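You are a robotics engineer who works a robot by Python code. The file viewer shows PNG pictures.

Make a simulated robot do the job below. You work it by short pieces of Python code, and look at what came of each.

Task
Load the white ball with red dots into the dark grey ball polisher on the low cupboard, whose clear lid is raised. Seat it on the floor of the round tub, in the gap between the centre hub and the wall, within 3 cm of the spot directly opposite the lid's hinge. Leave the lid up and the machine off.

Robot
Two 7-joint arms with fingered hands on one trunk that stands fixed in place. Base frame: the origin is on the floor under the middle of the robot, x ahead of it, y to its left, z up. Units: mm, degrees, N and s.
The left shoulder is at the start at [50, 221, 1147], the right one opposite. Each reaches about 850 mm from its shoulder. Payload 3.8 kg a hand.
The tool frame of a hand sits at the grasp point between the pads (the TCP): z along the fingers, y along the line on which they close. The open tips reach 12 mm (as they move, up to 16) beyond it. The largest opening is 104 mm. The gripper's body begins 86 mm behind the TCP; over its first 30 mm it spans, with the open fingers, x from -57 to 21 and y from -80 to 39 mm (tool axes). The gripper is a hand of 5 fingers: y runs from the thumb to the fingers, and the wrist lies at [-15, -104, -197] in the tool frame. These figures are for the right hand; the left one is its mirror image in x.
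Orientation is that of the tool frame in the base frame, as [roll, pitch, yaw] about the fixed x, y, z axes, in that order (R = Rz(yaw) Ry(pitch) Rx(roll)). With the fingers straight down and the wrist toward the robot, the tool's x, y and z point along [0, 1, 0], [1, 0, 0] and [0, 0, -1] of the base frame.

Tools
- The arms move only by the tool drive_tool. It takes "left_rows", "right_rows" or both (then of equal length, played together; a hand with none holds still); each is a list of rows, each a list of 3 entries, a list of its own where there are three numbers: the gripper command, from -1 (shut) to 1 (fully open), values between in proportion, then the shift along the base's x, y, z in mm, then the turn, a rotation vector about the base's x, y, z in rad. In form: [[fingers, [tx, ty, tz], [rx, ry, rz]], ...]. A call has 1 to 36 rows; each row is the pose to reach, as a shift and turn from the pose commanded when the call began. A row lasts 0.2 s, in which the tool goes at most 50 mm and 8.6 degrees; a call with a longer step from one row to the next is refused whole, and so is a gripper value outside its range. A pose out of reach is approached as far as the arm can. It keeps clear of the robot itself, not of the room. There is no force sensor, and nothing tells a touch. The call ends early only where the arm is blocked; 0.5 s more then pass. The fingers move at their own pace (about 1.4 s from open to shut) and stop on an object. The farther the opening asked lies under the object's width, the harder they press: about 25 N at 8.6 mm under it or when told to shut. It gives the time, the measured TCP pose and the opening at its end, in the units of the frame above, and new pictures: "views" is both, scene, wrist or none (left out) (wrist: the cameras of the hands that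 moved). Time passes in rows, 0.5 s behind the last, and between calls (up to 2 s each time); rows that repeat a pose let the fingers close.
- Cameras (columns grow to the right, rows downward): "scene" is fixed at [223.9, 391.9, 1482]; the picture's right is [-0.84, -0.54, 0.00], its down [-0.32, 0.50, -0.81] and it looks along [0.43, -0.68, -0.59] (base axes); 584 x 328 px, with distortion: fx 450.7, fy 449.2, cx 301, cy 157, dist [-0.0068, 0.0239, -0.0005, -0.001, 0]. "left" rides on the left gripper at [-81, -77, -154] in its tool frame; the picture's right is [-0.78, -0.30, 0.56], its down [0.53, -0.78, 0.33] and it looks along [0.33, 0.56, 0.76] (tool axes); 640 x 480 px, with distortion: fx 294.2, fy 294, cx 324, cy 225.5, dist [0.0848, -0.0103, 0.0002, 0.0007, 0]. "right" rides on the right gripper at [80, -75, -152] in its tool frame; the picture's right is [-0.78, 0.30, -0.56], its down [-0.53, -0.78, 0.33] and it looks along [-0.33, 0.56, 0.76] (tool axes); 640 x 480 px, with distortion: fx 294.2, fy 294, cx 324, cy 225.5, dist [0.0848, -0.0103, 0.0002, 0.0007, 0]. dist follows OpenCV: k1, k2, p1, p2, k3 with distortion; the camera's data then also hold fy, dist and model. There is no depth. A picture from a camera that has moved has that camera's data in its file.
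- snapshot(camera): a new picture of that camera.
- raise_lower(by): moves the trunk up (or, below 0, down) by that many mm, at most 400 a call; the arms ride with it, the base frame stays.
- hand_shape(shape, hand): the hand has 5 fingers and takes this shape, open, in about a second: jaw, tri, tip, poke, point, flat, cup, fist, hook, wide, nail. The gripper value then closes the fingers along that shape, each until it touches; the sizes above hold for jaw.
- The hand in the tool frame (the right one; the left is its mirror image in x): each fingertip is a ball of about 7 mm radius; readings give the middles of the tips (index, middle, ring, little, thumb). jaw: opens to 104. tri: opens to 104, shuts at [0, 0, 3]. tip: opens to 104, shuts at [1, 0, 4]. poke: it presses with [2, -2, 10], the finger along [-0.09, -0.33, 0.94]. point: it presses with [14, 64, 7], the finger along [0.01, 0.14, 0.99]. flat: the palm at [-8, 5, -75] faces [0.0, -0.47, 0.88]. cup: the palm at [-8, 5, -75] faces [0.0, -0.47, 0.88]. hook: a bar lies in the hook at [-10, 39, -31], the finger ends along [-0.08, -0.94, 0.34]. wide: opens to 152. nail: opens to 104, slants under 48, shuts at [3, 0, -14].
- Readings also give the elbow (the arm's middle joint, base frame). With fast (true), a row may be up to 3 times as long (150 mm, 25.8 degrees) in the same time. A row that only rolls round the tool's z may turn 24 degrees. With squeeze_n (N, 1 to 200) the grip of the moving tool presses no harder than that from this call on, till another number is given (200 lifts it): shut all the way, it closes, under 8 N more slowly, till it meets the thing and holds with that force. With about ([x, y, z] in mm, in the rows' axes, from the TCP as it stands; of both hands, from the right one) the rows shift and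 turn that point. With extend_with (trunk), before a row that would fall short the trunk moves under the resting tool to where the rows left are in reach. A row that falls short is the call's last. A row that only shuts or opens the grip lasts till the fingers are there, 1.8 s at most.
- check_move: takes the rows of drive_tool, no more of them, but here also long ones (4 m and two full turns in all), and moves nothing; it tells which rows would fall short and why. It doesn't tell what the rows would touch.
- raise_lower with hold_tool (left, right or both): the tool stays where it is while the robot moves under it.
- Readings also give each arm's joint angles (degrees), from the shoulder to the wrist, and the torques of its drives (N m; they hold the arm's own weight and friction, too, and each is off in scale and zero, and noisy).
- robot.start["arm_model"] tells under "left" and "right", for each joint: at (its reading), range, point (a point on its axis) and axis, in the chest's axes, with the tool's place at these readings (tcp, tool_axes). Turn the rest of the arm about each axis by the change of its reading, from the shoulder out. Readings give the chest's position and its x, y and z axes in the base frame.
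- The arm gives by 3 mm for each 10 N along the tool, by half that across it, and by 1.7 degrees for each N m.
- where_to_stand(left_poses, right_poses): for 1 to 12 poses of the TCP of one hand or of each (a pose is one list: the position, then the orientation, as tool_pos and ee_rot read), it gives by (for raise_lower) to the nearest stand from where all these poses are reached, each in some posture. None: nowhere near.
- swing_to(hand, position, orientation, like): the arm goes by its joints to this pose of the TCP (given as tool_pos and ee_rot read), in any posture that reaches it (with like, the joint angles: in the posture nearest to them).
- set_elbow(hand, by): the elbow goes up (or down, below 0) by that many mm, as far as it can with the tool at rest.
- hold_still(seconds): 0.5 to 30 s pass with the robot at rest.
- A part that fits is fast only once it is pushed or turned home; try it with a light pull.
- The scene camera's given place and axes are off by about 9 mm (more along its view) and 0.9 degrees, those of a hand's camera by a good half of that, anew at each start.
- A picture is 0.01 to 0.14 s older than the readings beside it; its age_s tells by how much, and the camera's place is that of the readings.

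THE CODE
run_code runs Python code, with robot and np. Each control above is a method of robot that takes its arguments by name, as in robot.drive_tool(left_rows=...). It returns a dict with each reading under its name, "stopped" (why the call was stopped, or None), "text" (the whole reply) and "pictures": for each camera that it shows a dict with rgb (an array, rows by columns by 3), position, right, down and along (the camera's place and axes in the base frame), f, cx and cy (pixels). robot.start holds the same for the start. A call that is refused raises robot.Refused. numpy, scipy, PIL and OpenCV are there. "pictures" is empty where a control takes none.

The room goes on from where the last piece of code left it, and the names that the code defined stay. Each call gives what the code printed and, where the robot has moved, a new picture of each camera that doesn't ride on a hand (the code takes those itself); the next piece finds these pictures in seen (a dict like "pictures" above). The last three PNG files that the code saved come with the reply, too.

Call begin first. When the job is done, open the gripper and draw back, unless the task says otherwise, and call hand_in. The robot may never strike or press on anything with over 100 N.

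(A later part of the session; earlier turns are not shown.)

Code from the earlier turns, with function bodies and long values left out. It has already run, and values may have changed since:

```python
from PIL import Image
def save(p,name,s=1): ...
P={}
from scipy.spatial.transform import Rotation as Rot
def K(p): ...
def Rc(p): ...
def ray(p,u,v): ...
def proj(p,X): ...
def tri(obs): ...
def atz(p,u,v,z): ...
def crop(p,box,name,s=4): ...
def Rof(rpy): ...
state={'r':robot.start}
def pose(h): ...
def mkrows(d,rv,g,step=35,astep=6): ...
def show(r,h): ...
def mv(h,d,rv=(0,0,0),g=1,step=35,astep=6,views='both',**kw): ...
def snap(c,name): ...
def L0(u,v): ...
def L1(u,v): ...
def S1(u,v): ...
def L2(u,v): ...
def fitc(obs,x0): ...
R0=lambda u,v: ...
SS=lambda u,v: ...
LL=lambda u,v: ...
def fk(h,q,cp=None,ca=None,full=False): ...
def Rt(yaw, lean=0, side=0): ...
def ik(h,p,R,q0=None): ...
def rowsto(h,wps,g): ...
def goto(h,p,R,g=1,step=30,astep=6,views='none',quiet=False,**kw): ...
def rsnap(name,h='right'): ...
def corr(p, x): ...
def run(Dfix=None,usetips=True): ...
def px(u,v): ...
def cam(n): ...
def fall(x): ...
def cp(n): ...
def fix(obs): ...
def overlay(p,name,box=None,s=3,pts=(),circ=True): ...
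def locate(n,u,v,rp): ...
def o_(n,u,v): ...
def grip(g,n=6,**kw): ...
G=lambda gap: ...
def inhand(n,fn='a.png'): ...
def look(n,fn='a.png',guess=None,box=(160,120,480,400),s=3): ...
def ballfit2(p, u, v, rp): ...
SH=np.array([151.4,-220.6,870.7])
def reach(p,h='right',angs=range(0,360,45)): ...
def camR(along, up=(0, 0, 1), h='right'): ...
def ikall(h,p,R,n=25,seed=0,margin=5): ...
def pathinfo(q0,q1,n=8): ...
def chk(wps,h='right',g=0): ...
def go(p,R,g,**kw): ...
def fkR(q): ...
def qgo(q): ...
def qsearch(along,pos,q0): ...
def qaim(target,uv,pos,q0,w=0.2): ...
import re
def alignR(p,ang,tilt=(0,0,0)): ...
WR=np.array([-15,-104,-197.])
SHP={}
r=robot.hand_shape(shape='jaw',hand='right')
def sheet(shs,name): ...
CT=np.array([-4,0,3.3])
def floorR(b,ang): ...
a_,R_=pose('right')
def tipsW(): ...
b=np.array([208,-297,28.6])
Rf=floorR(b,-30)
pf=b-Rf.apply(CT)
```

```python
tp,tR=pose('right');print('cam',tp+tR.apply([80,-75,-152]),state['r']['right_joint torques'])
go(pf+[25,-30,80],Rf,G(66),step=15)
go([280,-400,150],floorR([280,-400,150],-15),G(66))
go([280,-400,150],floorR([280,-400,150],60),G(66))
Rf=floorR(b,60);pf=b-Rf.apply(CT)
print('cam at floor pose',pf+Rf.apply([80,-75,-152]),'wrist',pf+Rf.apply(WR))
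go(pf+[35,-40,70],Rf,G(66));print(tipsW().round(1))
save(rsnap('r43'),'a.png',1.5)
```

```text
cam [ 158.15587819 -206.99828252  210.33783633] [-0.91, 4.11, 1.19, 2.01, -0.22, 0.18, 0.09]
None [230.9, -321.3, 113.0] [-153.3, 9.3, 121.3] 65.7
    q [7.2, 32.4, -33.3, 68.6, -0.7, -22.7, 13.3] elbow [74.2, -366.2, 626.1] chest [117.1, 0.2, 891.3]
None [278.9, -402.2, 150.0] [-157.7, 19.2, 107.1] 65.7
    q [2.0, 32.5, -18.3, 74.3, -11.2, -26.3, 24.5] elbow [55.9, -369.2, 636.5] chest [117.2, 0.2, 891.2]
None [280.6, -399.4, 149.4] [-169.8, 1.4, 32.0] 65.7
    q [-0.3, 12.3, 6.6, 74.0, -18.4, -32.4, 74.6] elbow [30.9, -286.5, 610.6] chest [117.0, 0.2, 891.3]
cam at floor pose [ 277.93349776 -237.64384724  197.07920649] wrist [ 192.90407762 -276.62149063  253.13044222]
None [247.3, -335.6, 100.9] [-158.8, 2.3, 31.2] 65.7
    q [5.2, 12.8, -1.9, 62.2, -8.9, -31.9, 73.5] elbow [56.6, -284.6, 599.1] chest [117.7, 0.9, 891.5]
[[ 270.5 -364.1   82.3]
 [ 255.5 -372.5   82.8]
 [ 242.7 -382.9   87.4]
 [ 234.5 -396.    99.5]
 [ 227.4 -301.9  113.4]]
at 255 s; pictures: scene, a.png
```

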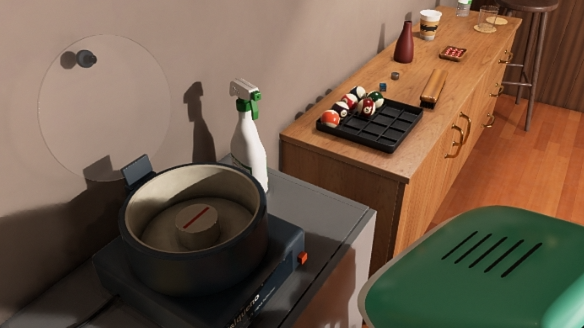

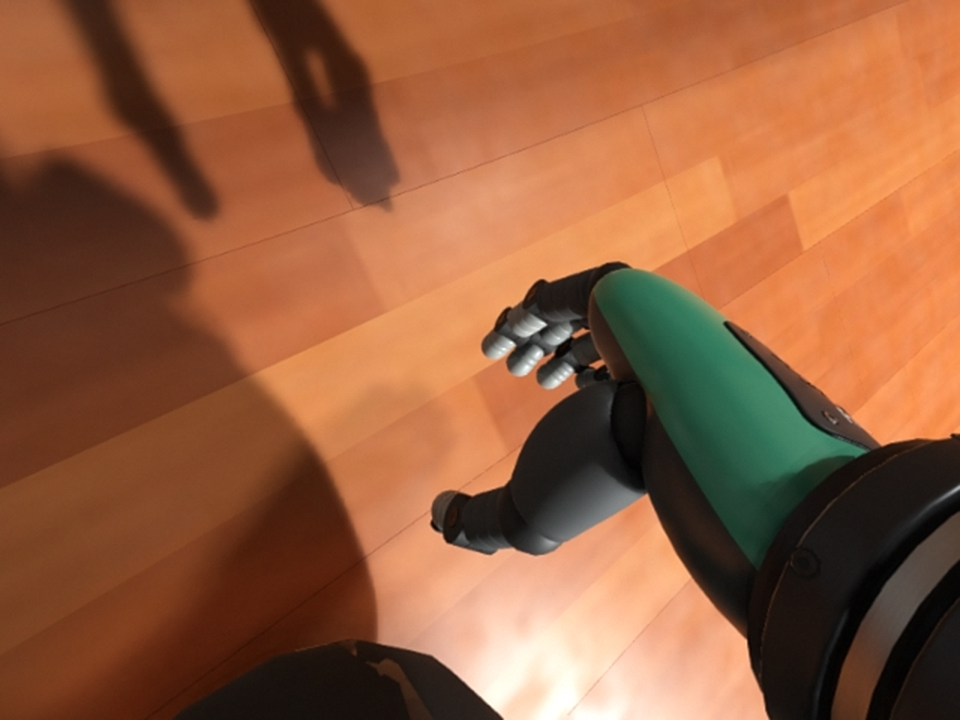

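```python
b=np.array([225,-288,28.6]);Rf=floorR(b,60);pf=b-Rf.apply(CT)
def mid():
    tp,tR=pose('right');return tp+tR.apply(CT)
go(pf+[5,-6,25],Rf,G(66),step=12);print(mid().round(1),tipsW()[:,2].round(1))
go(pf+[0,0,8],Rf,G(66),step=6);print(mid().round(1),tipsW()[:,2].round(1),state['r']['right_joint torques'])
go(pf+[0,0,0],Rf,G(66),step=3);print(mid().round(1),tipsW()[:,2].round(1),state['r']['right_joint torques'])
r=robot.hold_still(seconds=1);state['r']=r;print(mid().round(1),r['right_joint angles'],r['chest position'])
save(rsnap('r44'),'a.png',1.5)
```

```text
None [233.4, -290.7, 56.6] [-159.1, 0.9, 31.2] 65.6
    q [12.8, 6.7, -2.7, 44.0, -26.1, -21.4, 87.7] elbow [92.6, -254.2, 584.2] chest [118.1, -0.9, 891.0]
[ 229.3 -291.8   53.6] [38.3 38.4 42.6 54.4 68.9]
None [229.9, -288.7, 39.9] [-159.0, 1.0, 31.8] 65.6
    q [19.0, 4.7, 0.6, 31.4, -38.2, -15.3, 95.4] elbow [125.3, -243.2, 579.0] chest [118.1, -0.8, 891.1]
[ 225.8 -289.8   36.9] [21.5 21.6 25.9 37.7 52.3] [0.32, 2.53, 0.67, 1.2, -0.3, 0.0, 0.09]
None [229.7, -286.6, 32.7] [-159.2, 0.8, 31.1] 65.6
    q [24.9, 3.9, 3.6, 20.2, -56.8, -11.4, 111.5] elbow [154.5, -243.3, 579.1] chest [118.1, -0.8, 891.1]
[ 225.6 -287.7   29.7] [14.5 14.5 18.7 30.5 44.9] [0.82, 2.07, 0.34, 0.69, -0.16, -0.25, -0.01]
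[ 225.6 -287.7   29.4] [25.2, 3.9, 3.5, 19.7, -57.9, -11.3, 112.7] [118.2, -0.8, 891.0]
at 260 s; pictures: scene, a.png
```

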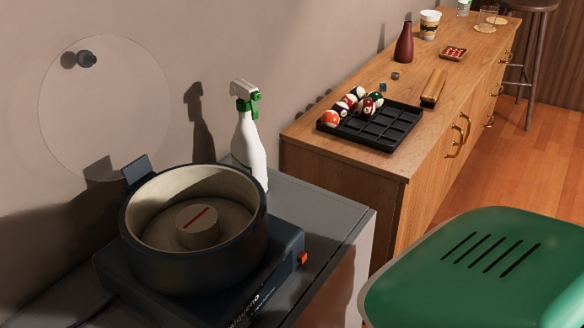

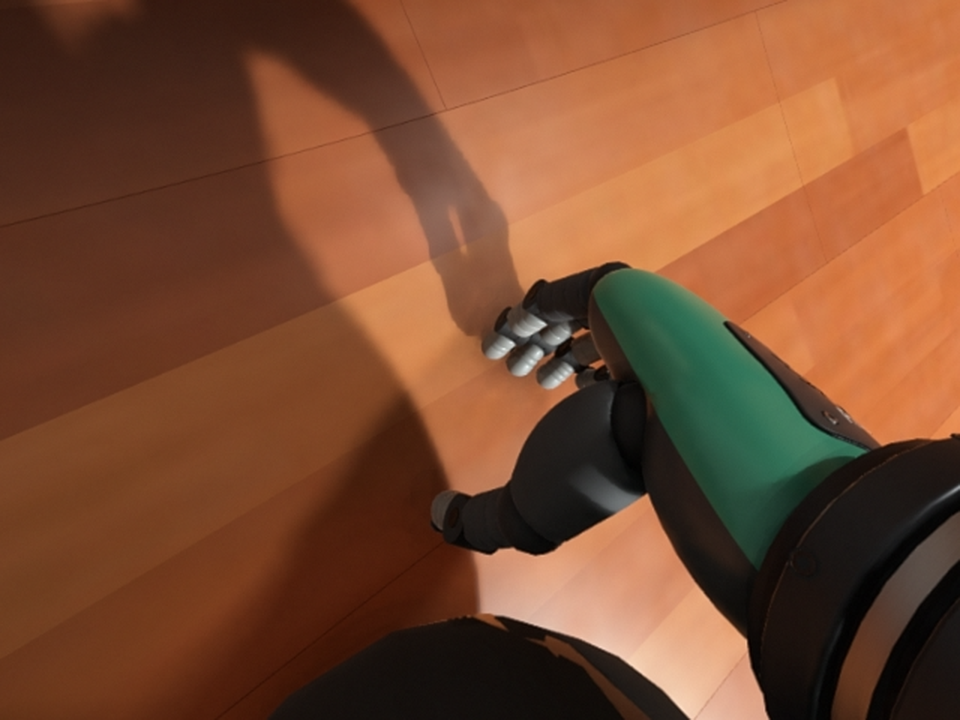

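```python
go(pf+[15,-20,50],Rf,G(66),step=12)
go([300,-430,200],floorR([300,-430,200],50),G(66))
crop(P['scene11'],(400,55,470,125),'a.png',12)
crop(P['r10'],(500,40,640,240),'b.png',5)
crop(P['r4'],(420,0,600,130),'c.png',6)
```

```text
None [244.5, -309.2, 80.6] [-159.1, 1.1, 31.7] 65.6
    q [7.9, 6.8, 2.3, 55.5, -16.4, -26.4, 73.5] elbow [65.3, -255.6, 593.4] chest [118.1, -0.8, 891.3]
None [299.4, -427.5, 199.2] [-173.2, 5.5, 41.7] 65.6
    q [-6.2, 24.1, 0.7, 86.1, -15.6, -38.7, 74.4] elbow [16.0, -340.1, 639.1] chest [118.1, -0.8, 891.1]
at 264 s; pictures: scene, a.png, b.png, c.png
```

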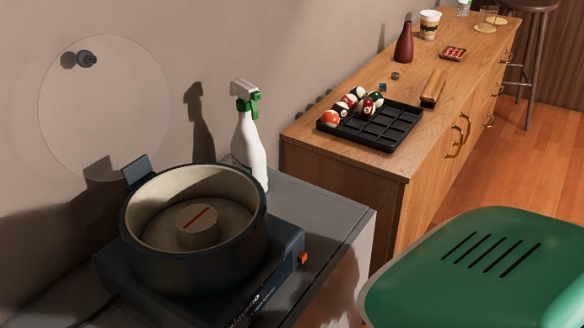

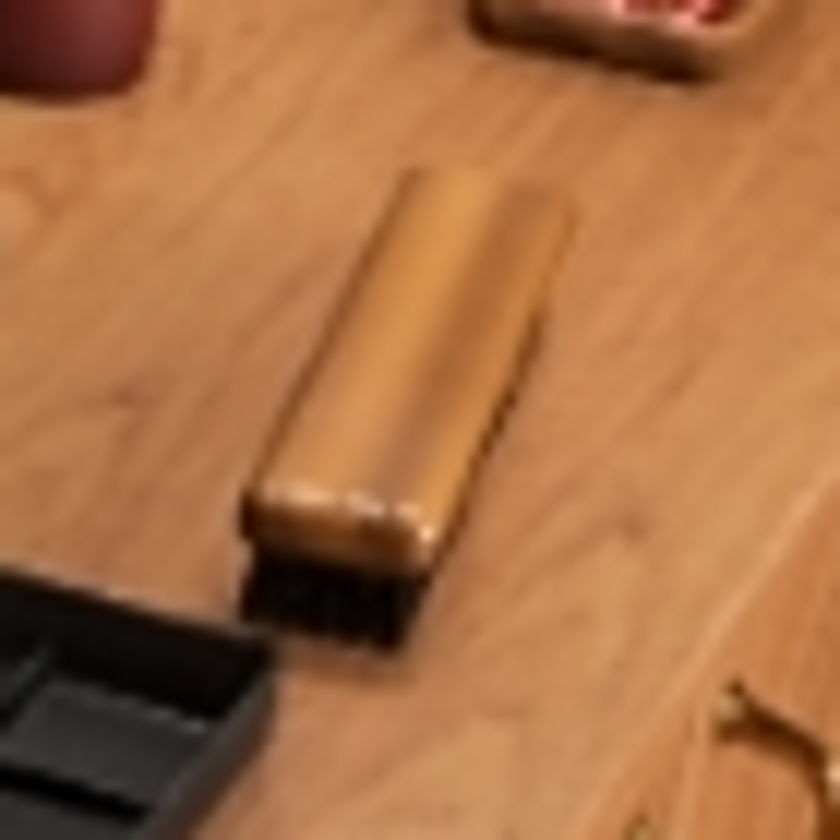

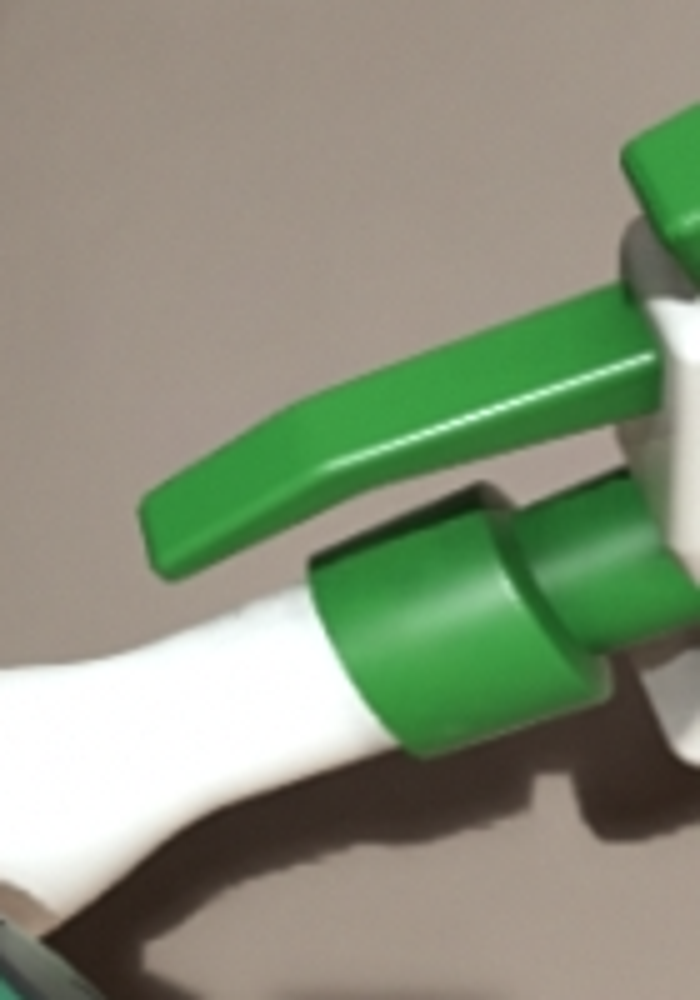

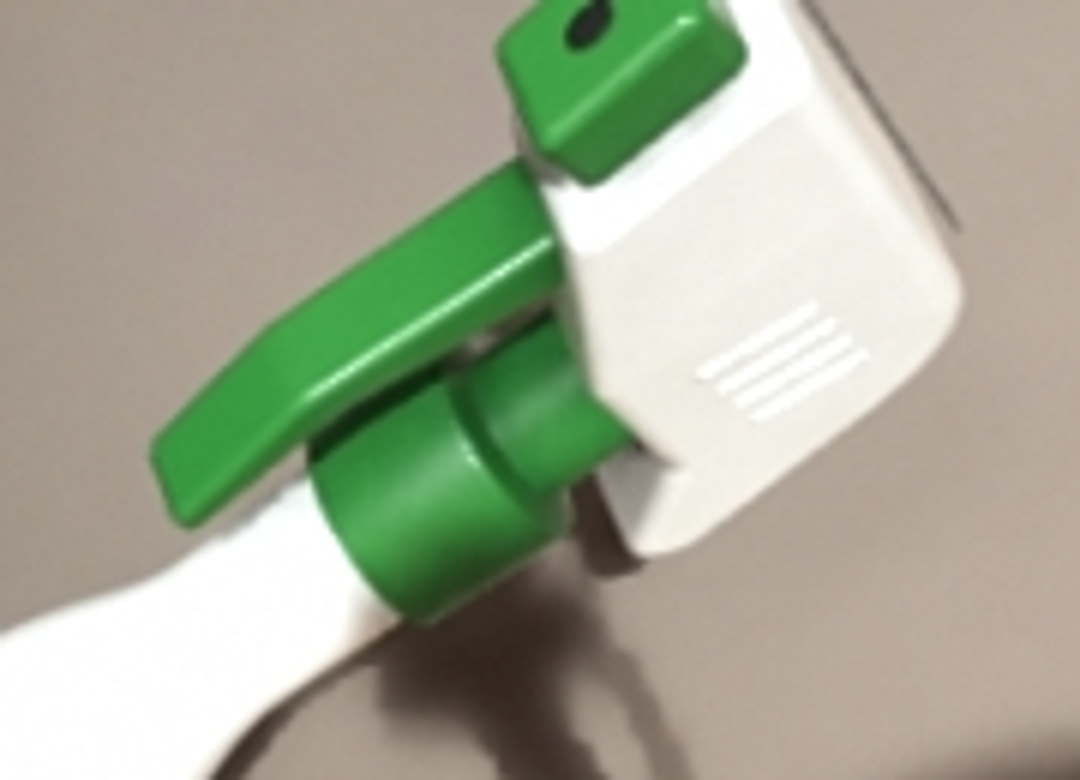

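```python
def sc(u,v): return (cp('scene11'),400+(u+.5)/12-.5,55+(v+.5)/12-.5)
print('sideboard top z ~',tri([o_('r36',572,163),o_('r33',513,405),o_('r32',493,384),(cp('scene11'),818/2,358/2)]))
print('near top corner',tri([sc(425,530),o_('r36',888,303)]),tri([sc(250,497),o_('r36',899,277)]))
print('near bristle',tri([sc(400,648),o_('r36',862,335)]),tri([sc(243,615),o_('r36',849,294)]))
for z in [734,780]:
    print(z,[atz(*sc(*q),z).round() for q in [(250,497),(425,525),(410,170),(575,205),(243,615),(400,648)]])
print('tray corner',atz(*sc(275,655),765).round())
```

```text
sideboard top z ~ (array([ 481.87877679, -553.86999265,  737.66112983]), [2.0, 1.1, 2.1, 2.4])
near top corner (array([ 549.52465876, -916.86489046,  780.81499876]), [8.3, 8.3]) (array([ 592.92422533, -930.05357588,  781.38197677]), [3.6, 3.6])
near bristle (array([ 549.20960864, -944.14843666,  740.31166755]), [2.9, 2.9]) (array([ 590.53064678, -930.12427549,  744.25334801]), [1.9, 1.9])
734 [array([  618., -1012.,   734.]), array([  570., -1023.,   734.]), array([  652., -1252.,   734.]), array([  599., -1255.,   734.]), array([ 596., -945.,  734.]), array([ 553., -950.,  734.])]
780 [array([ 594., -926.,  780.]), array([ 549., -936.,  780.]), array([  626., -1151.,   780.]), array([  576., -1154.,   780.]), array([ 573., -863.,  780.]), array([ 533., -868.,  780.])]
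tray corner [ 566. -874.  765.]
at 264 s; pictures: none, as the robot has not moved
```

```python
def Rbot(head,lam=38):
    # head: heading (deg) of the bottle head's long axis; wrist leans back by lam
    return Rot.from_euler('z',head,degrees=True)*Rt(180,-lam)
def interp(wps,step=40,astep=8):
    out=[]
    for (p0,R0_),(p1,R1) in zip(wps[:-1],wps[1:]):
        p0=np.array(p0,float);p1=np.array(p1,float);rv=(R1*R0_.inv()).as_rotvec()
        n=int(max(1,np.ceil(np.linalg.norm(p1-p0)/step),np.ceil(np.degrees(np.linalg.norm(rv))/astep)))
        out+=[(p0+(p1-p0)*(i+1)/n,Rot.from_rotvec(rv*(i+1)/n)*R0_) for i in range(n)]
    return out
def simpath(wps,q=None,every=3):
    q=np.array(state['r']['right_joint angles'] if q is None else q,float)
    L=interp(wps)
    for i,(p,R) in enumerate(L):
        q,e=ik('right',p,R,q);a,b_,pts=fk('right',q,full=True)
        if i%every==0 or e>1 or i==len(L)-1: print(p.round(),q.astype(int),e,'elbow',pts[3].round(),'wrist',pts[5].round(),'cam',(a+b_@[80,-75,-152]).round())
    return q
wps=[pose('right'),([420,-470,290],Rbot(-47)),([600,-470,330],Rbot(-47)),([620,-470,600],Rbot(-47)),([630,-470,850],Rbot(-40)),([640,-450,1080],Rbot(-30)),([752,-246,1080],Rbot(-22)),([752,-246,1058],Rbot(-22))]
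qq=simpath(wps)
print(chk(wps[1:]))
```

```text
[ 309. -431.  206.] [ -7  25  -1  87 -20 -37  73] 0.0 elbow [  14. -345.  643.] wrist [ 244. -359.  409.] cam [ 322. -310.  349.]
[ 337. -441.  227.] [ -8  31  -3  89 -30 -30  68] 0.0 elbow [  18. -371.  657.] wrist [ 249. -375.  422.] cam [ 308. -310.  356.]
[ 364. -450.  248.] [ -9  36  -4  90 -42 -21  64] 0.0 elbow [  23. -392.  669.] wrist [ 251. -391.  432.] cam [ 287. -319.  357.]
[ 392. -460.  269.] [-10  37   0  89 -56  -7  59] 0.0 elbow [  23. -398.  675.] wrist [ 253. -419.  440.] cam [ 263. -350.  356.]
[ 420. -470.  290.] [ -8  35   8  86 -64  12  44] 0.0 elbow [  27. -393.  668.] wrist [ 268. -460.  453.] cam [ 257. -405.  359.]
[ 528. -470.  314.] [ 15  57 -23  81 -55  -1  59] 0.0 elbow [ 133. -460.  701.] wrist [ 376. -460.  479.] cam [ 363. -406.  384.]
[ 603. -470.  369.] [ 51  69 -62  81 -33  -7  58] 0.0 elbow [ 210. -485.  755.] wrist [ 452. -459.  533.] cam [ 442. -405.  439.]
[ 611. -470.  484.] [ 82  85 -87  99  18 -11  18] 0.0 elbow [ 196. -510.  838.] wrist [ 460. -460.  648.] cam [ 450. -404.  555.]
[ 620. -470.  600.] [ 90  94 -79 109  62 -23 -23] 0.0 elbow [ 163. -515.  871.] wrist [ 468. -458.  761.] cam [ 455. -404.  667.]
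[ 624. -470.  707.] [ 98  97 -69 110  84 -37 -42] 0.0 elbow [ 149. -515.  884.] wrist [ 474. -468.  871.] cam [ 461. -414.  777.]
[ 629. -470.  814.] [107  93 -59 105  93 -55 -49] 0.0 elbow [ 166. -515.  883.] wrist [ 478. -473.  979.] cam [ 462. -419.  885.]
[ 633. -463.  927.] [119  80 -51  92  93 -77 -54] 0.0 elbow [ 226. -505.  887.] wrist [ 487. -479. 1087.] cam [ 465. -427.  993.]
[ 638. -453. 1042.] [139  61 -49  69  87 -96 -61] 0.0 elbow [ 299. -466.  940.] wrist [ 490. -485. 1208.] cam [ 465. -434. 1114.]
[ 677. -382. 1080.] [145  47 -52  59  84 -96 -61] 0.0 elbow [ 342. -419.  977.] wrist [ 535. -419. 1243.] cam [ 506. -371. 1149.]
[ 733. -280. 1080.] [146  33 -55  50  82 -90 -60] 0.0 elbow [ 378. -361.  997.] wrist [ 592. -328. 1245.] cam [ 561. -283. 1150.]
[ 752. -246. 1058.] [143  31 -56  52  82 -87 -58] 0.0 elbow [ 389. -351.  986.] wrist [ 612. -297. 1223.] cam [ 579. -252. 1128.]
True
at 264 s; pictures: scene
```

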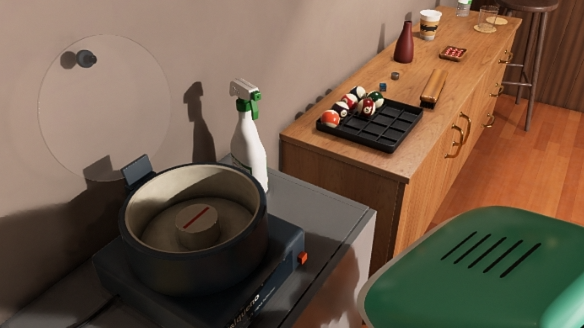

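```python
go([420,-470,290],Rbot(-47),G(66))
go([560,-470,330],Rbot(-47),G(66));robot.hold_still(seconds=0.5);save(rsnap('r45'),'a.png',1.5)
go([600,-470,600],Rbot(-47),G(66))
go([620,-470,850],Rbot(-40),G(66))
go([630,-440,1090],Rbot(-30),G(66))
go([650,-290,1100],Rbot(-22),G(66));robot.hold_still(seconds=0.5);save(rsnap('r46'),'b.png',1.5)
```

```text
None [419.8, -470.4, 289.4] [179.8, 37.9, 133.0] 65.6
    q [-7.7, 33.4, 10.2, 85.9, -68.1, 14.2, 46.4] elbow [26.3, -383.6, 662.7] chest [118.2, -0.9, 891.0]
None [559.4, -471.1, 330.0] [-180.0, 37.9, 132.8] 65.6
    q [28.7, 63.4, -39.2, 79.9, -53.5, -4.9, 68.2] elbow [168.8, -476.3, 722.7] chest [118.2, -0.9, 891.0]
None [599.4, -470.0, 599.1] [-180.0, 37.9, 132.8] 65.6
    q [52.0, 102.0, -46.0, 112.7, 55.4, -15.6, -9.7] elbow [157.3, -510.4, 911.1] chest [119.5, -0.4, 886.8]
None [620.2, -469.8, 852.5] [180.0, 37.9, 140.6] 65.6
    q [54.3, 107.5, -11.8, 102.6, 111.5, -47.7, -56.1] elbow [143.6, -503.8, 957.8] chest [117.9, 0.8, 892.4]
None [629.6, -440.0, 1088.1] [179.6, 38.1, 149.4] 65.6
    q [20.8, 130.9, 31.8, 61.6, 141.4, -73.8, -73.6] elbow [210.5, -426.5, 1067.5] chest [117.4, -0.6, 891.5]
None [650.6, -291.1, 1103.0] [-179.6, 38.3, 158.4] 65.6
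    q [9.8, 135.9, 53.2, 67.8, 134.8, -72.3, -61.7] elbow [248.4, -406.3, 1073.9] chest [117.3, -0.6, 891.5]
at 280 s; pictures: scene, a.png, b.png
```

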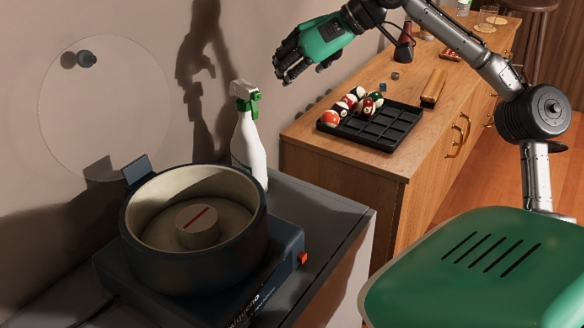

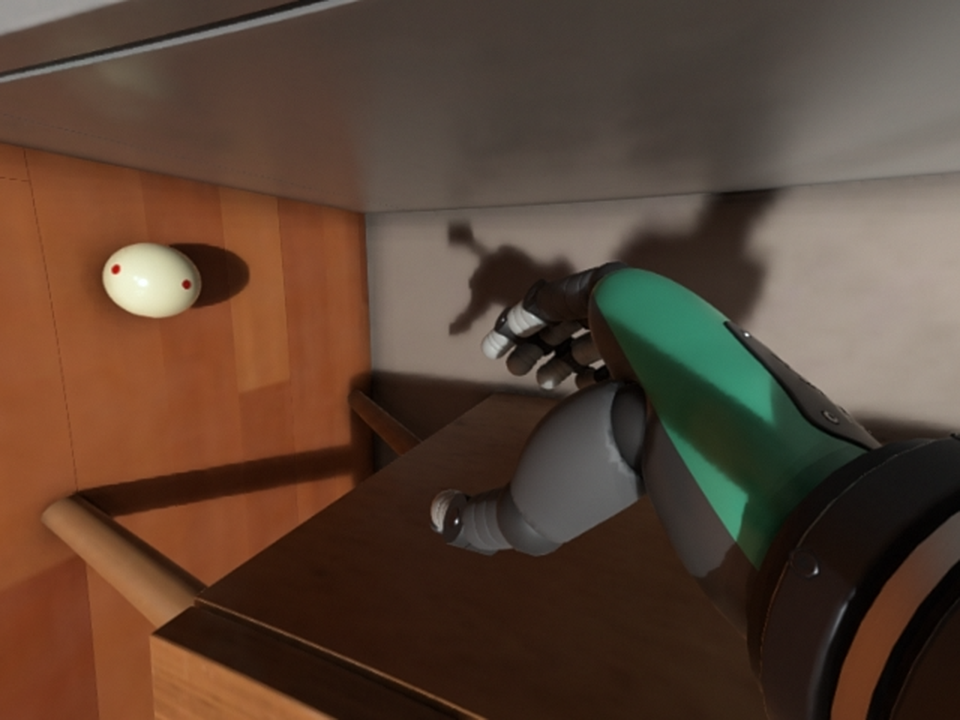

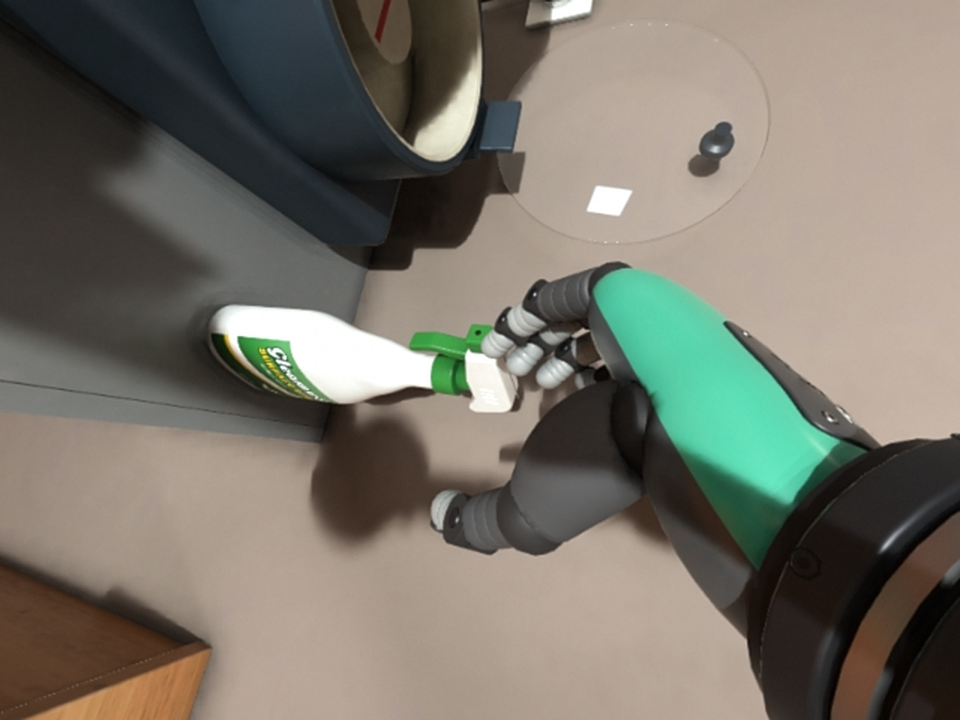

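```python
crop(P['r46'],(260,195,380,295),'a.png',8)
go([700,-300,1135],Rbot(-22),G(80));robot.hold_still(seconds=0.5);rsnap('r47');crop(P['r47'],(190,150,370,300),'b.png',6)
snap('scene','scene12');crop(P['scene12'],(220,65,280,135),'c.png',12)
```

```text
right hand would fall short: row 1 (row 1: joint 2 at its end (1 is at the shoulder); short by 4.0 mm and 0.0 degrees; another posture of the arm reaches the last pose; with extend_with the robot looks for a place from which the rows are in reach)
Traceback (most recent call last):
  File "code58", line 3, in <module>
    go([700,-300,1135],Rbot(-22),G(80));robot.hold_still(seconds=0.5);rsnap('r47');crop(P['r47'],(190,150,370,300),'b.png',6)
    ~~^^^^^^^^^^^^^^^^^^^^^^^^^^^^^^^^^
  File "code37", line 7, in go
    if not chk([(p,R)]): raise RuntimeError('not in reach')
                         ^^^^^^^^^^^^^^^^^^^^^^^^^^^^^^^^^^
RuntimeError: not in reach
at 280 s; pictures: scene, a.png
```

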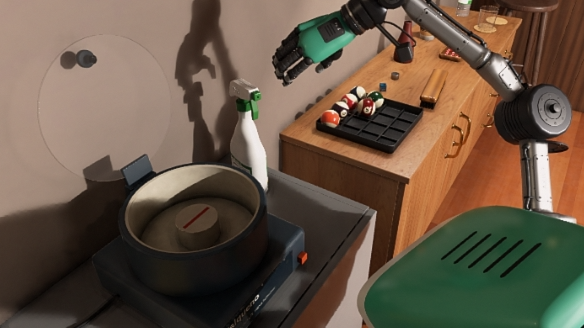

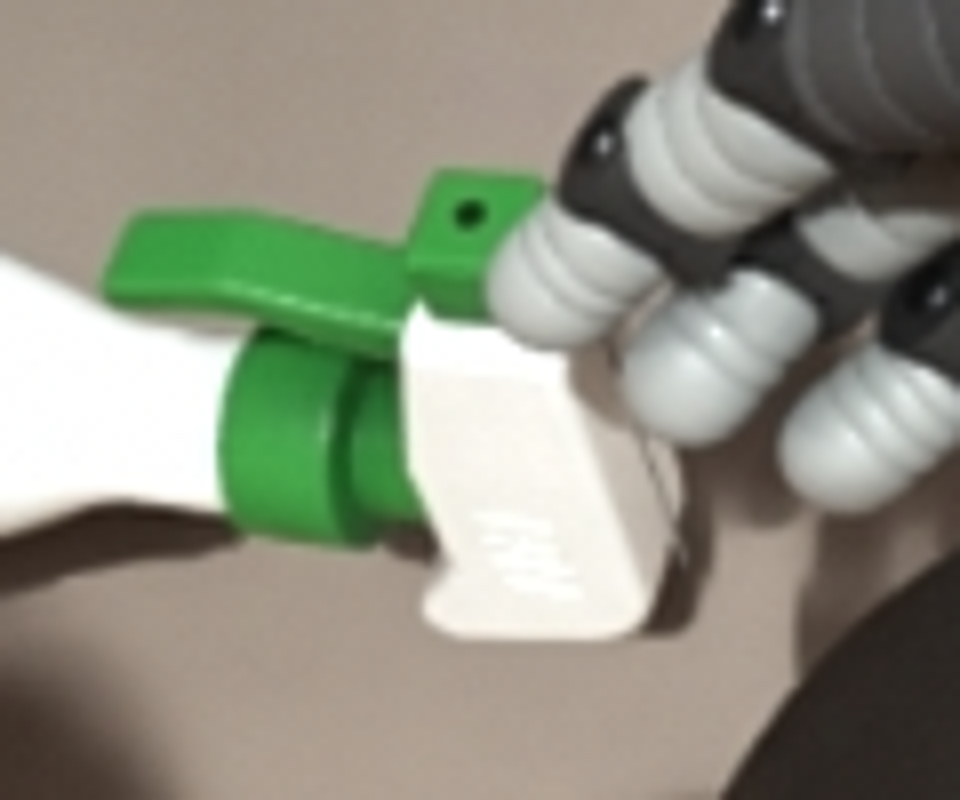

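```python
go([600,-450,1060],Rbot(-30),G(66))
go([590,-470,850],Rbot(-40),G(66))
go([590,-470,680],Rbot(-47),G(66))
p,R=pose('right');q,e=ik('right',p,R,[105,94,-79,110,80,-35,-40]);print(q,e);pathinfo(state['r']['right_joint angles'],q,4)
```

```text
None [598.8, -450.5, 1058.0] [179.7, 38.1, 149.8] 65.6
    q [20.2, 115.9, 46.7, 73.6, 123.2, -78.6, -65.9] elbow [199.3, -472.7, 1012.5] chest [117.5, -0.4, 891.5]
None [591.6, -468.3, 850.0] [-179.5, 37.7, 140.2] 65.6
    q [25.7, 78.8, 38.2, 108.1, 86.5, -74.2, -50.1] elbow [171.7, -512.0, 831.1] chest [117.4, -0.4, 891.5]
None [590.9, -470.1, 681.8] [-179.9, 37.8, 133.2] 65.6
    q [12.1, 58.4, 33.4, 117.2, 63.2, -61.9, -47.6] elbow [129.5, -477.4, 729.9] chest [117.6, -0.5, 891.1]
[105. 103. -80. 117.  76. -34. -34.] 0.0
   tcp [ 589. -470.  682.] wrist [ 439. -462.  847.] elbow [ 131. -479.  731.] cam [ 428. -407.  753.]
   tcp [ 644. -368.  709.] wrist [ 487. -390.  867.] elbow [ 189. -496.  774.] cam [ 469. -342.  770.]
   tcp [ 653. -345.  715.] wrist [ 498. -367.  875.] elbow [ 203. -508.  832.] cam [ 476. -327.  775.]
   tcp [ 635. -395.  707.] wrist [ 483. -399.  871.] elbow [ 174. -514.  877.] cam [ 462. -359.  771.]
   tcp [ 592. -470.  686.] wrist [ 441. -461.  850.] elbow [ 117. -513.  886.] cam [ 430. -407.  756.]
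at 285 s; pictures: scene
```

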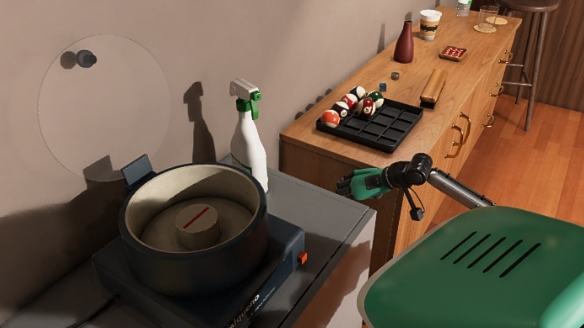

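```python
def elbow(by):
    r=robot.set_elbow(hand='right',by=by);state['r']=r;print('  elbow',r['stopped'],r['right_elbow'],r['right_joint angles'],r['right_tool_pos']);return r
go([620,-470,780],Rbot(-42),G(66))
go([640,-460,860],Rbot(-36),G(66))
if state['r']['right_elbow'][2]>810: elbow(800-state['r']['right_elbow'][2])
go([660,-440,940],Rbot(-30),G(66))
if state['r']['right_elbow'][2]>860: elbow(850-state['r']['right_elbow'][2])
go([660,-420,1020],Rbot(-26),G(66))
```

```text
None [620.3, -469.2, 779.0] [179.8, 38.2, 137.6] 65.6
    q [24.6, 74.4, 29.1, 108.7, 78.6, -64.8, -49.0] elbow [171.2, -504.9, 804.6] chest [117.6, -0.5, 891.1]
None [641.0, -459.7, 859.5] [-180.0, 37.8, 144.0] 65.6
    q [29.1, 96.8, 21.6, 97.9, 103.5, -57.8, -56.6] elbow [179.5, -510.1, 915.3] chest [117.7, -0.6, 891.0]
  elbow None [192.6, -512.4, 882.7] [-48.2, 92.8, 104.2, 98.0, 96.9, -63.9, -55.3] [640.4, -459.1, 858.2]
None [659.3, -439.4, 942.6] [-179.9, 37.9, 150.2] 65.6
    q [-39.4, 105.0, 106.3, 84.3, 100.3, -75.5, -60.8] elbow [246.0, -497.2, 913.4] chest [118.3, -0.2, 893.1]
  elbow None [270.8, -489.4, 885.8] [-65.4, 109.8, 139.5, 84.4, 90.3, -83.1, -60.1] [659.0, -439.7, 942.4]
None [658.4, -421.9, 1019.1] [179.8, 37.8, 154.1] 65.6
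    q [-41.9, 117.8, 124.3, 71.5, 94.1, -90.0, -63.3] elbow [298.2, -464.5, 938.0] chest [117.7, 0.1, 893.2]
at 295 s; pictures: scene
```

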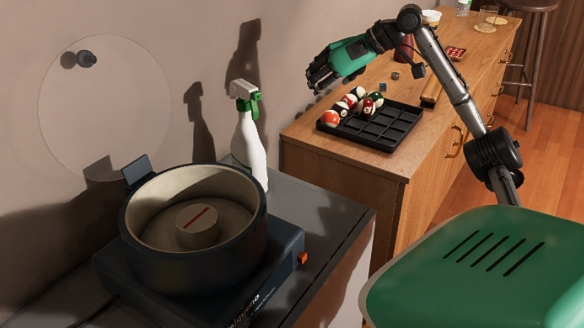

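```python
qc=np.array(state['r']['right_joint angles'])
q1=np.array([-30,90,90,75,94,-80,-63.]);q2=np.array([135,90,-75,75,94,-80,-63.]);q3=np.array([140,60,-54,70,92,-90,-63.])
for a,b_ in [(qc,q1),(q1,q2),(q2,q3)]: print(b_);pathinfo(a,b_,4)
```

```text
[-30.  90.  90.  75.  94. -80. -63.]
   tcp [ 659. -421. 1020.] wrist [ 515. -468. 1184.] elbow [ 298. -468.  937.] cam [ 485. -421. 1090.]
   tcp [ 646. -481.  989.] wrist [ 504. -506. 1160.] elbow [ 268. -484.  931.] cam [ 477. -457. 1066.]
   tcp [ 625. -539.  951.] wrist [ 489. -547. 1128.] elbow [ 238. -498.  920.] cam [ 464. -494. 1036.]
   tcp [ 597. -592.  904.] wrist [ 470. -588. 1088.] elbow [ 208. -507.  906.] cam [ 447. -531.  998.]
   tcp [ 563. -637.  849.] wrist [ 447. -626. 1040.] elbow [ 178. -513.  888.] cam [ 425. -564.  953.]
[135.  90. -75.  75.  94. -80. -63.]
   tcp [ 563. -637.  849.] wrist [ 447. -626. 1040.] elbow [ 178. -513.  888.] cam [ 425. -564.  953.]
   tcp [ 563. -638.  849.] wrist [ 447. -626. 1040.] elbow [ 178. -513.  888.] cam [ 425. -564.  953.]
   tcp [ 563. -638.  849.] wrist [ 447. -626. 1040.] elbow [ 178. -513.  888.] cam [ 425. -564.  953.]
   tcp [ 562. -638.  849.] wrist [ 447. -626. 1040.] elbow [ 178. -513.  888.] cam [ 425. -564.  953.]
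   tcp [ 562. -638.  849.] wrist [ 447. -626. 1040.] elbow [ 178. -513.  888.] cam [ 425. -564.  953.]
[140.  60. -54.  70.  92. -90. -63.]
   tcp [ 562. -638.  849.] wrist [ 447. -626. 1040.] elbow [ 178. -513.  888.] cam [ 425. -564.  953.]
   tcp [ 602. -589.  902.] wrist [ 473. -588. 1085.] elbow [ 212. -507.  901.] cam [ 451. -530.  995.]
   tcp [ 632. -535.  954.] wrist [ 492. -548. 1127.] elbow [ 245. -496.  915.] cam [ 469. -493. 1036.]
   tcp [ 651. -477. 1002.] wrist [ 503. -505. 1167.] elbow [ 276. -481.  930.] cam [ 479. -454. 1074.]
   tcp [ 661. -416. 1047.] wrist [ 508. -463. 1204.] elbow [ 303. -462.  945.] cam [ 483. -415. 1108.]
at 295 s; pictures: none, as the robot has not moved
```

```python
q1=np.array([-30,90,102,75,94,-80,-63.]);q2=np.array([135,90,-63,75,94,-80,-63.])
print(fk('right',q1)[0])
r=qgo(q1)
r=qgo(q2)
if r['right_joint angles'][0]>90: qgo(q3)
```

```text
[ 558.6958756  -637.48825977  935.1434635 ]
None 297.6 [558.4, -636.6, 934.9] q [-42.7, 90.2, 115.1, 75.0, 93.9, -80.3, -63.0] chest [118.8, -0.1, 894.1]
None 303.0 [560.4, -638.1, 935.0] q [-42.5, 90.3, 114.7, 74.9, 93.5, -80.0, -62.6] chest [118.8, -0.1, 894.1]
at 303 s; pictures: scene
```

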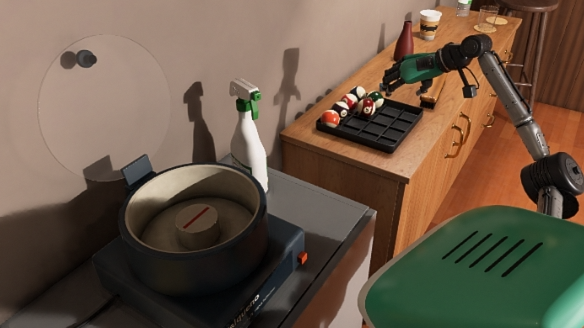

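```python
qc=np.array(state['r']['right_joint angles'])
qs=[qc]+[np.array([j1,78,90-j1,75,94,-80,-63.]) for j1 in [-35,0,35,70,105]]+[np.array([135,70,-50,72,94,-85,-63.]),q3]
for a,b_ in zip(qs[:-1],qs[1:]): print(b_,[fk('right',a*(1-t)+b_*t)[0].round() for t in [.5,1]],fk('right',b_,full=True)[2][3].round())
```

```text
[-35.  78. 125.  75.  94. -80. -63.] [array([ 503., -678.,  983.]), array([ 434., -714., 1018.])] [ 113. -512.  874.]
[  0.  78.  90.  75.  94. -80. -63.] [array([ 450., -711.,  994.]), array([ 473., -700.,  977.])] [ 137. -513.  847.]
[ 35.  78.  55.  75.  94. -80. -63.] [array([ 500., -683.,  968.]), array([ 528., -661.,  968.])] [ 173. -512.  839.]
[ 70.  78.  20.  75.  94. -80. -63.] [array([ 554., -635.,  977.]), array([ 575., -610.,  992.])] [ 207. -509.  853.]
[105.  78. -15.  75.  94. -80. -63.] [array([ 590., -585., 1013.]), array([ 598., -565., 1036.])] [ 226. -505.  883.]
[135.  70. -50.  72.  94. -85. -63.] [array([ 624., -526., 1030.]), array([ 640., -489., 1035.])] [ 266. -488.  923.]
[140.  60. -54.  70.  92. -90. -63.] [array([ 653., -453., 1040.]), array([ 662., -416., 1047.])] [ 305. -462.  946.]
at 303 s; pictures: none, as the robot has not moved
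```

```python
for q in qs[1:]:
    r=qgo(q)
    if r['stopped'] or np.abs(np.array(r['right_joint angles'])-q).max()>35: print('differs');break
```

```text
None 304.3 [434.0, -714.3, 1017.7] q [-29.5, 79.2, 121.6, 74.7, 91.9, -81.4, -63.0] chest [118.7, -0.2, 894.1]
None 306.0 [474.5, -699.8, 979.0] q [2.4, 78.2, 87.9, 75.0, 93.1, -80.1, -62.6] chest [117.3, -0.6, 895.8]
None 308.3 [526.0, -661.7, 972.0] q [32.7, 79.0, 56.7, 74.4, 95.0, -79.5, -62.8] chest [118.3, 0.2, 892.4]
None 310.2 [575.4, -608.4, 990.2] q [69.9, 77.9, 20.2, 75.2, 93.9, -79.9, -62.7] chest [118.5, -0.5, 891.6]
None 312.0 [598.1, -565.2, 1034.5] q [105.3, 78.9, -16.6, 75.2, 95.1, -79.2, -63.3] chest [117.8, 0.8, 893.5]
None 313.6 [638.9, -487.5, 1035.3] q [129.3, 68.4, -42.3, 72.2, 91.0, -86.8, -62.8] chest [116.9, 0.2, 896.8]
None 315.2 [658.2, -416.3, 1054.0] q [136.8, 58.3, -48.0, 69.6, 88.8, -92.3, -63.1] chest [116.7, 0.2, 896.4]
at 315 s; pictures: scene
```

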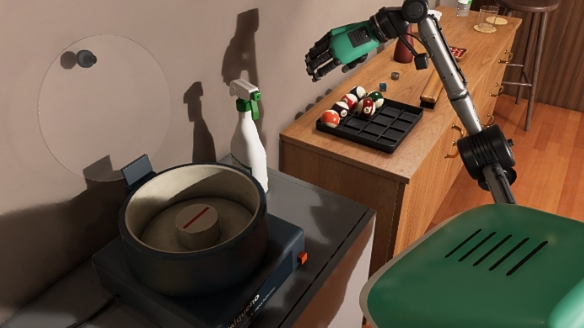

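```python
down=[([690,-450,1080],Rbot(-30)),([740,-462,850],Rbot(-42)),([740,-465,600],Rbot(-47)),([675,-465,345],Rbot(-47)),([678,-450,275],Rbot(-47))]
print(chk(down))
simpath([pose('right')]+down,every=5)
go([670,-340,1115],Rbot(-22),G(80));robot.hold_still(seconds=0.5);rsnap('r47');save(P['r47'],'a.png',1.5)
go([700,-235,1125],Rbot(-22),G(80));robot.hold_still(seconds=0.5);rsnap('r48');save(P['r48'],'b.png',1.5)
snap('scene','scene12');crop(P['scene12'],(220,65,280,135),'c.png',12)
```

```text
True
[ 674. -433. 1067.] [142  53 -50  58  85 -94 -67] 0.0 elbow [ 324. -440.  966.] wrist [ 522. -478. 1227.] cam [ 498. -429. 1132.]
[ 723. -458.  927.] [123  63 -54  72  83 -76 -58] 0.0 elbow [ 304. -470.  901.] wrist [ 572. -474. 1093.] cam [ 554. -422.  998.]
[ 740. -463.  743.] [101  72 -61  84  79 -49 -48] 0.0 elbow [ 264. -491.  852.] wrist [ 588. -464.  905.] cam [ 575. -411.  811.]
[ 731. -465.  564.] [ 85  69 -69  81  68 -26 -37] 0.0 elbow [ 264. -484.  810.] wrist [ 581. -452.  726.] cam [ 570. -397.  633.]
[ 684. -465.  381.] [ 68  58 -71  64  56  -4 -30] 0.0 elbow [ 268. -454.  741.] wrist [ 534. -457.  548.] cam [ 524. -402.  454.]
[ 678. -450.  275.] [ 72  35 -95  27  49  16  -9] 0.0 elbow [ 320. -364.  684.] wrist [ 525. -440.  438.] cam [ 514. -385.  344.]
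None [669.9, -341.0, 1113.0] [-179.5, 38.0, 158.4] 78.7
    q [148.4, 40.9, -50.2, 53.6, 84.0, -99.7, -62.9] elbow [349.3, -394.1, 1002.8] chest [116.9, 0.1, 896.4]
None [701.1, -232.9, 1127.0] [-179.9, 38.3, 157.9] 78.7
    q [150.7, 28.7, -53.7, 49.9, 81.6, -94.5, -55.2] elbow [371.5, -337.8, 1026.0] chest [116.7, 0.1, 894.0]
at 319 s; pictures: scene, a.png, b.png, c.png
```

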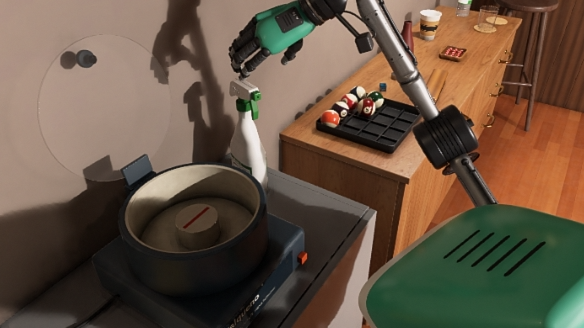

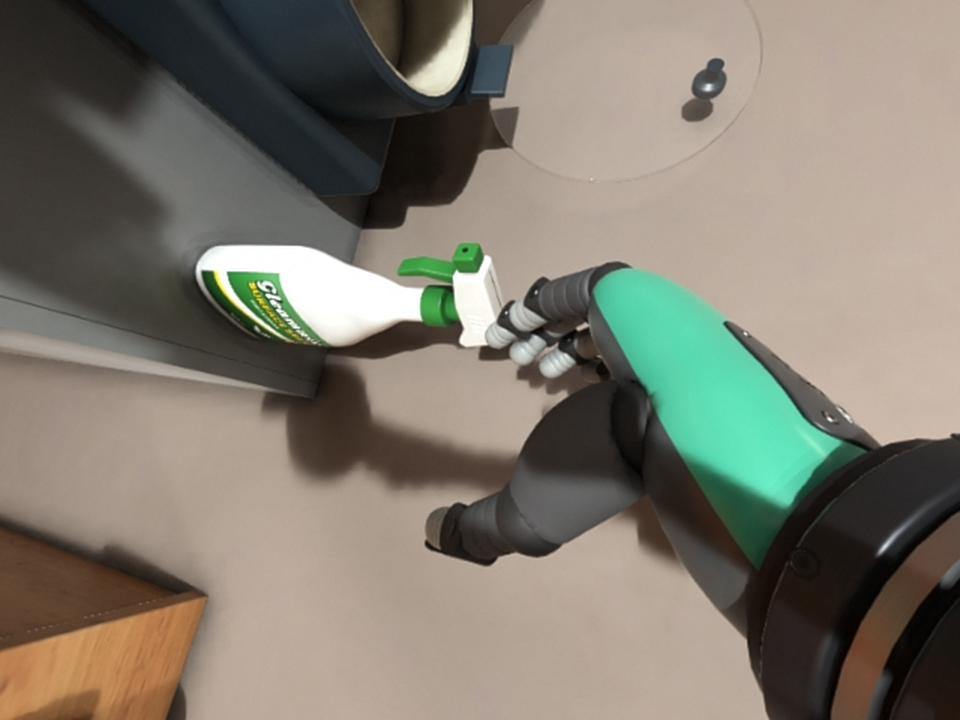

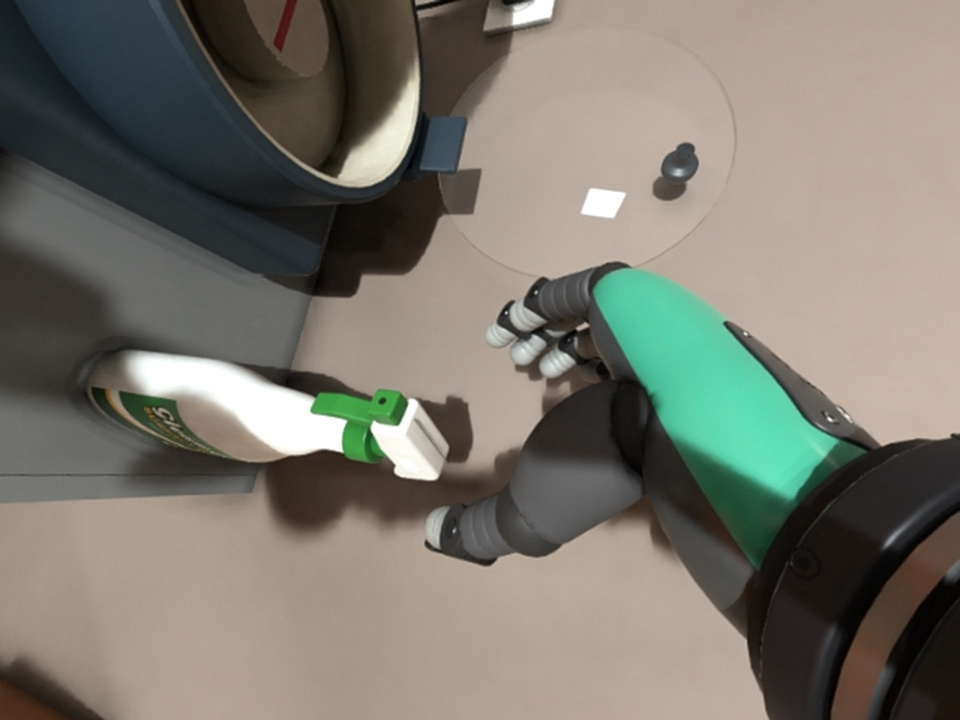

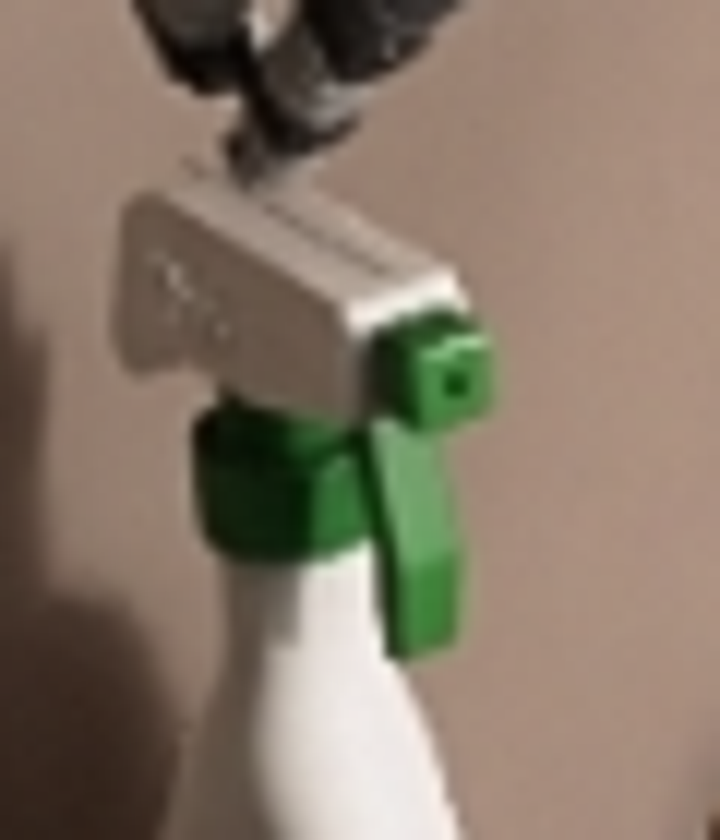

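```python
crop(P['r47'],(255,150,355,250),'a.png',9)
crop(P['r48'],(205,240,305,340),'b.png',9)
crop(P['right0'],(240,0,330,90),'c.png',10)
```

```text
at 319 s; pictures: a.png, b.png, c.png
```

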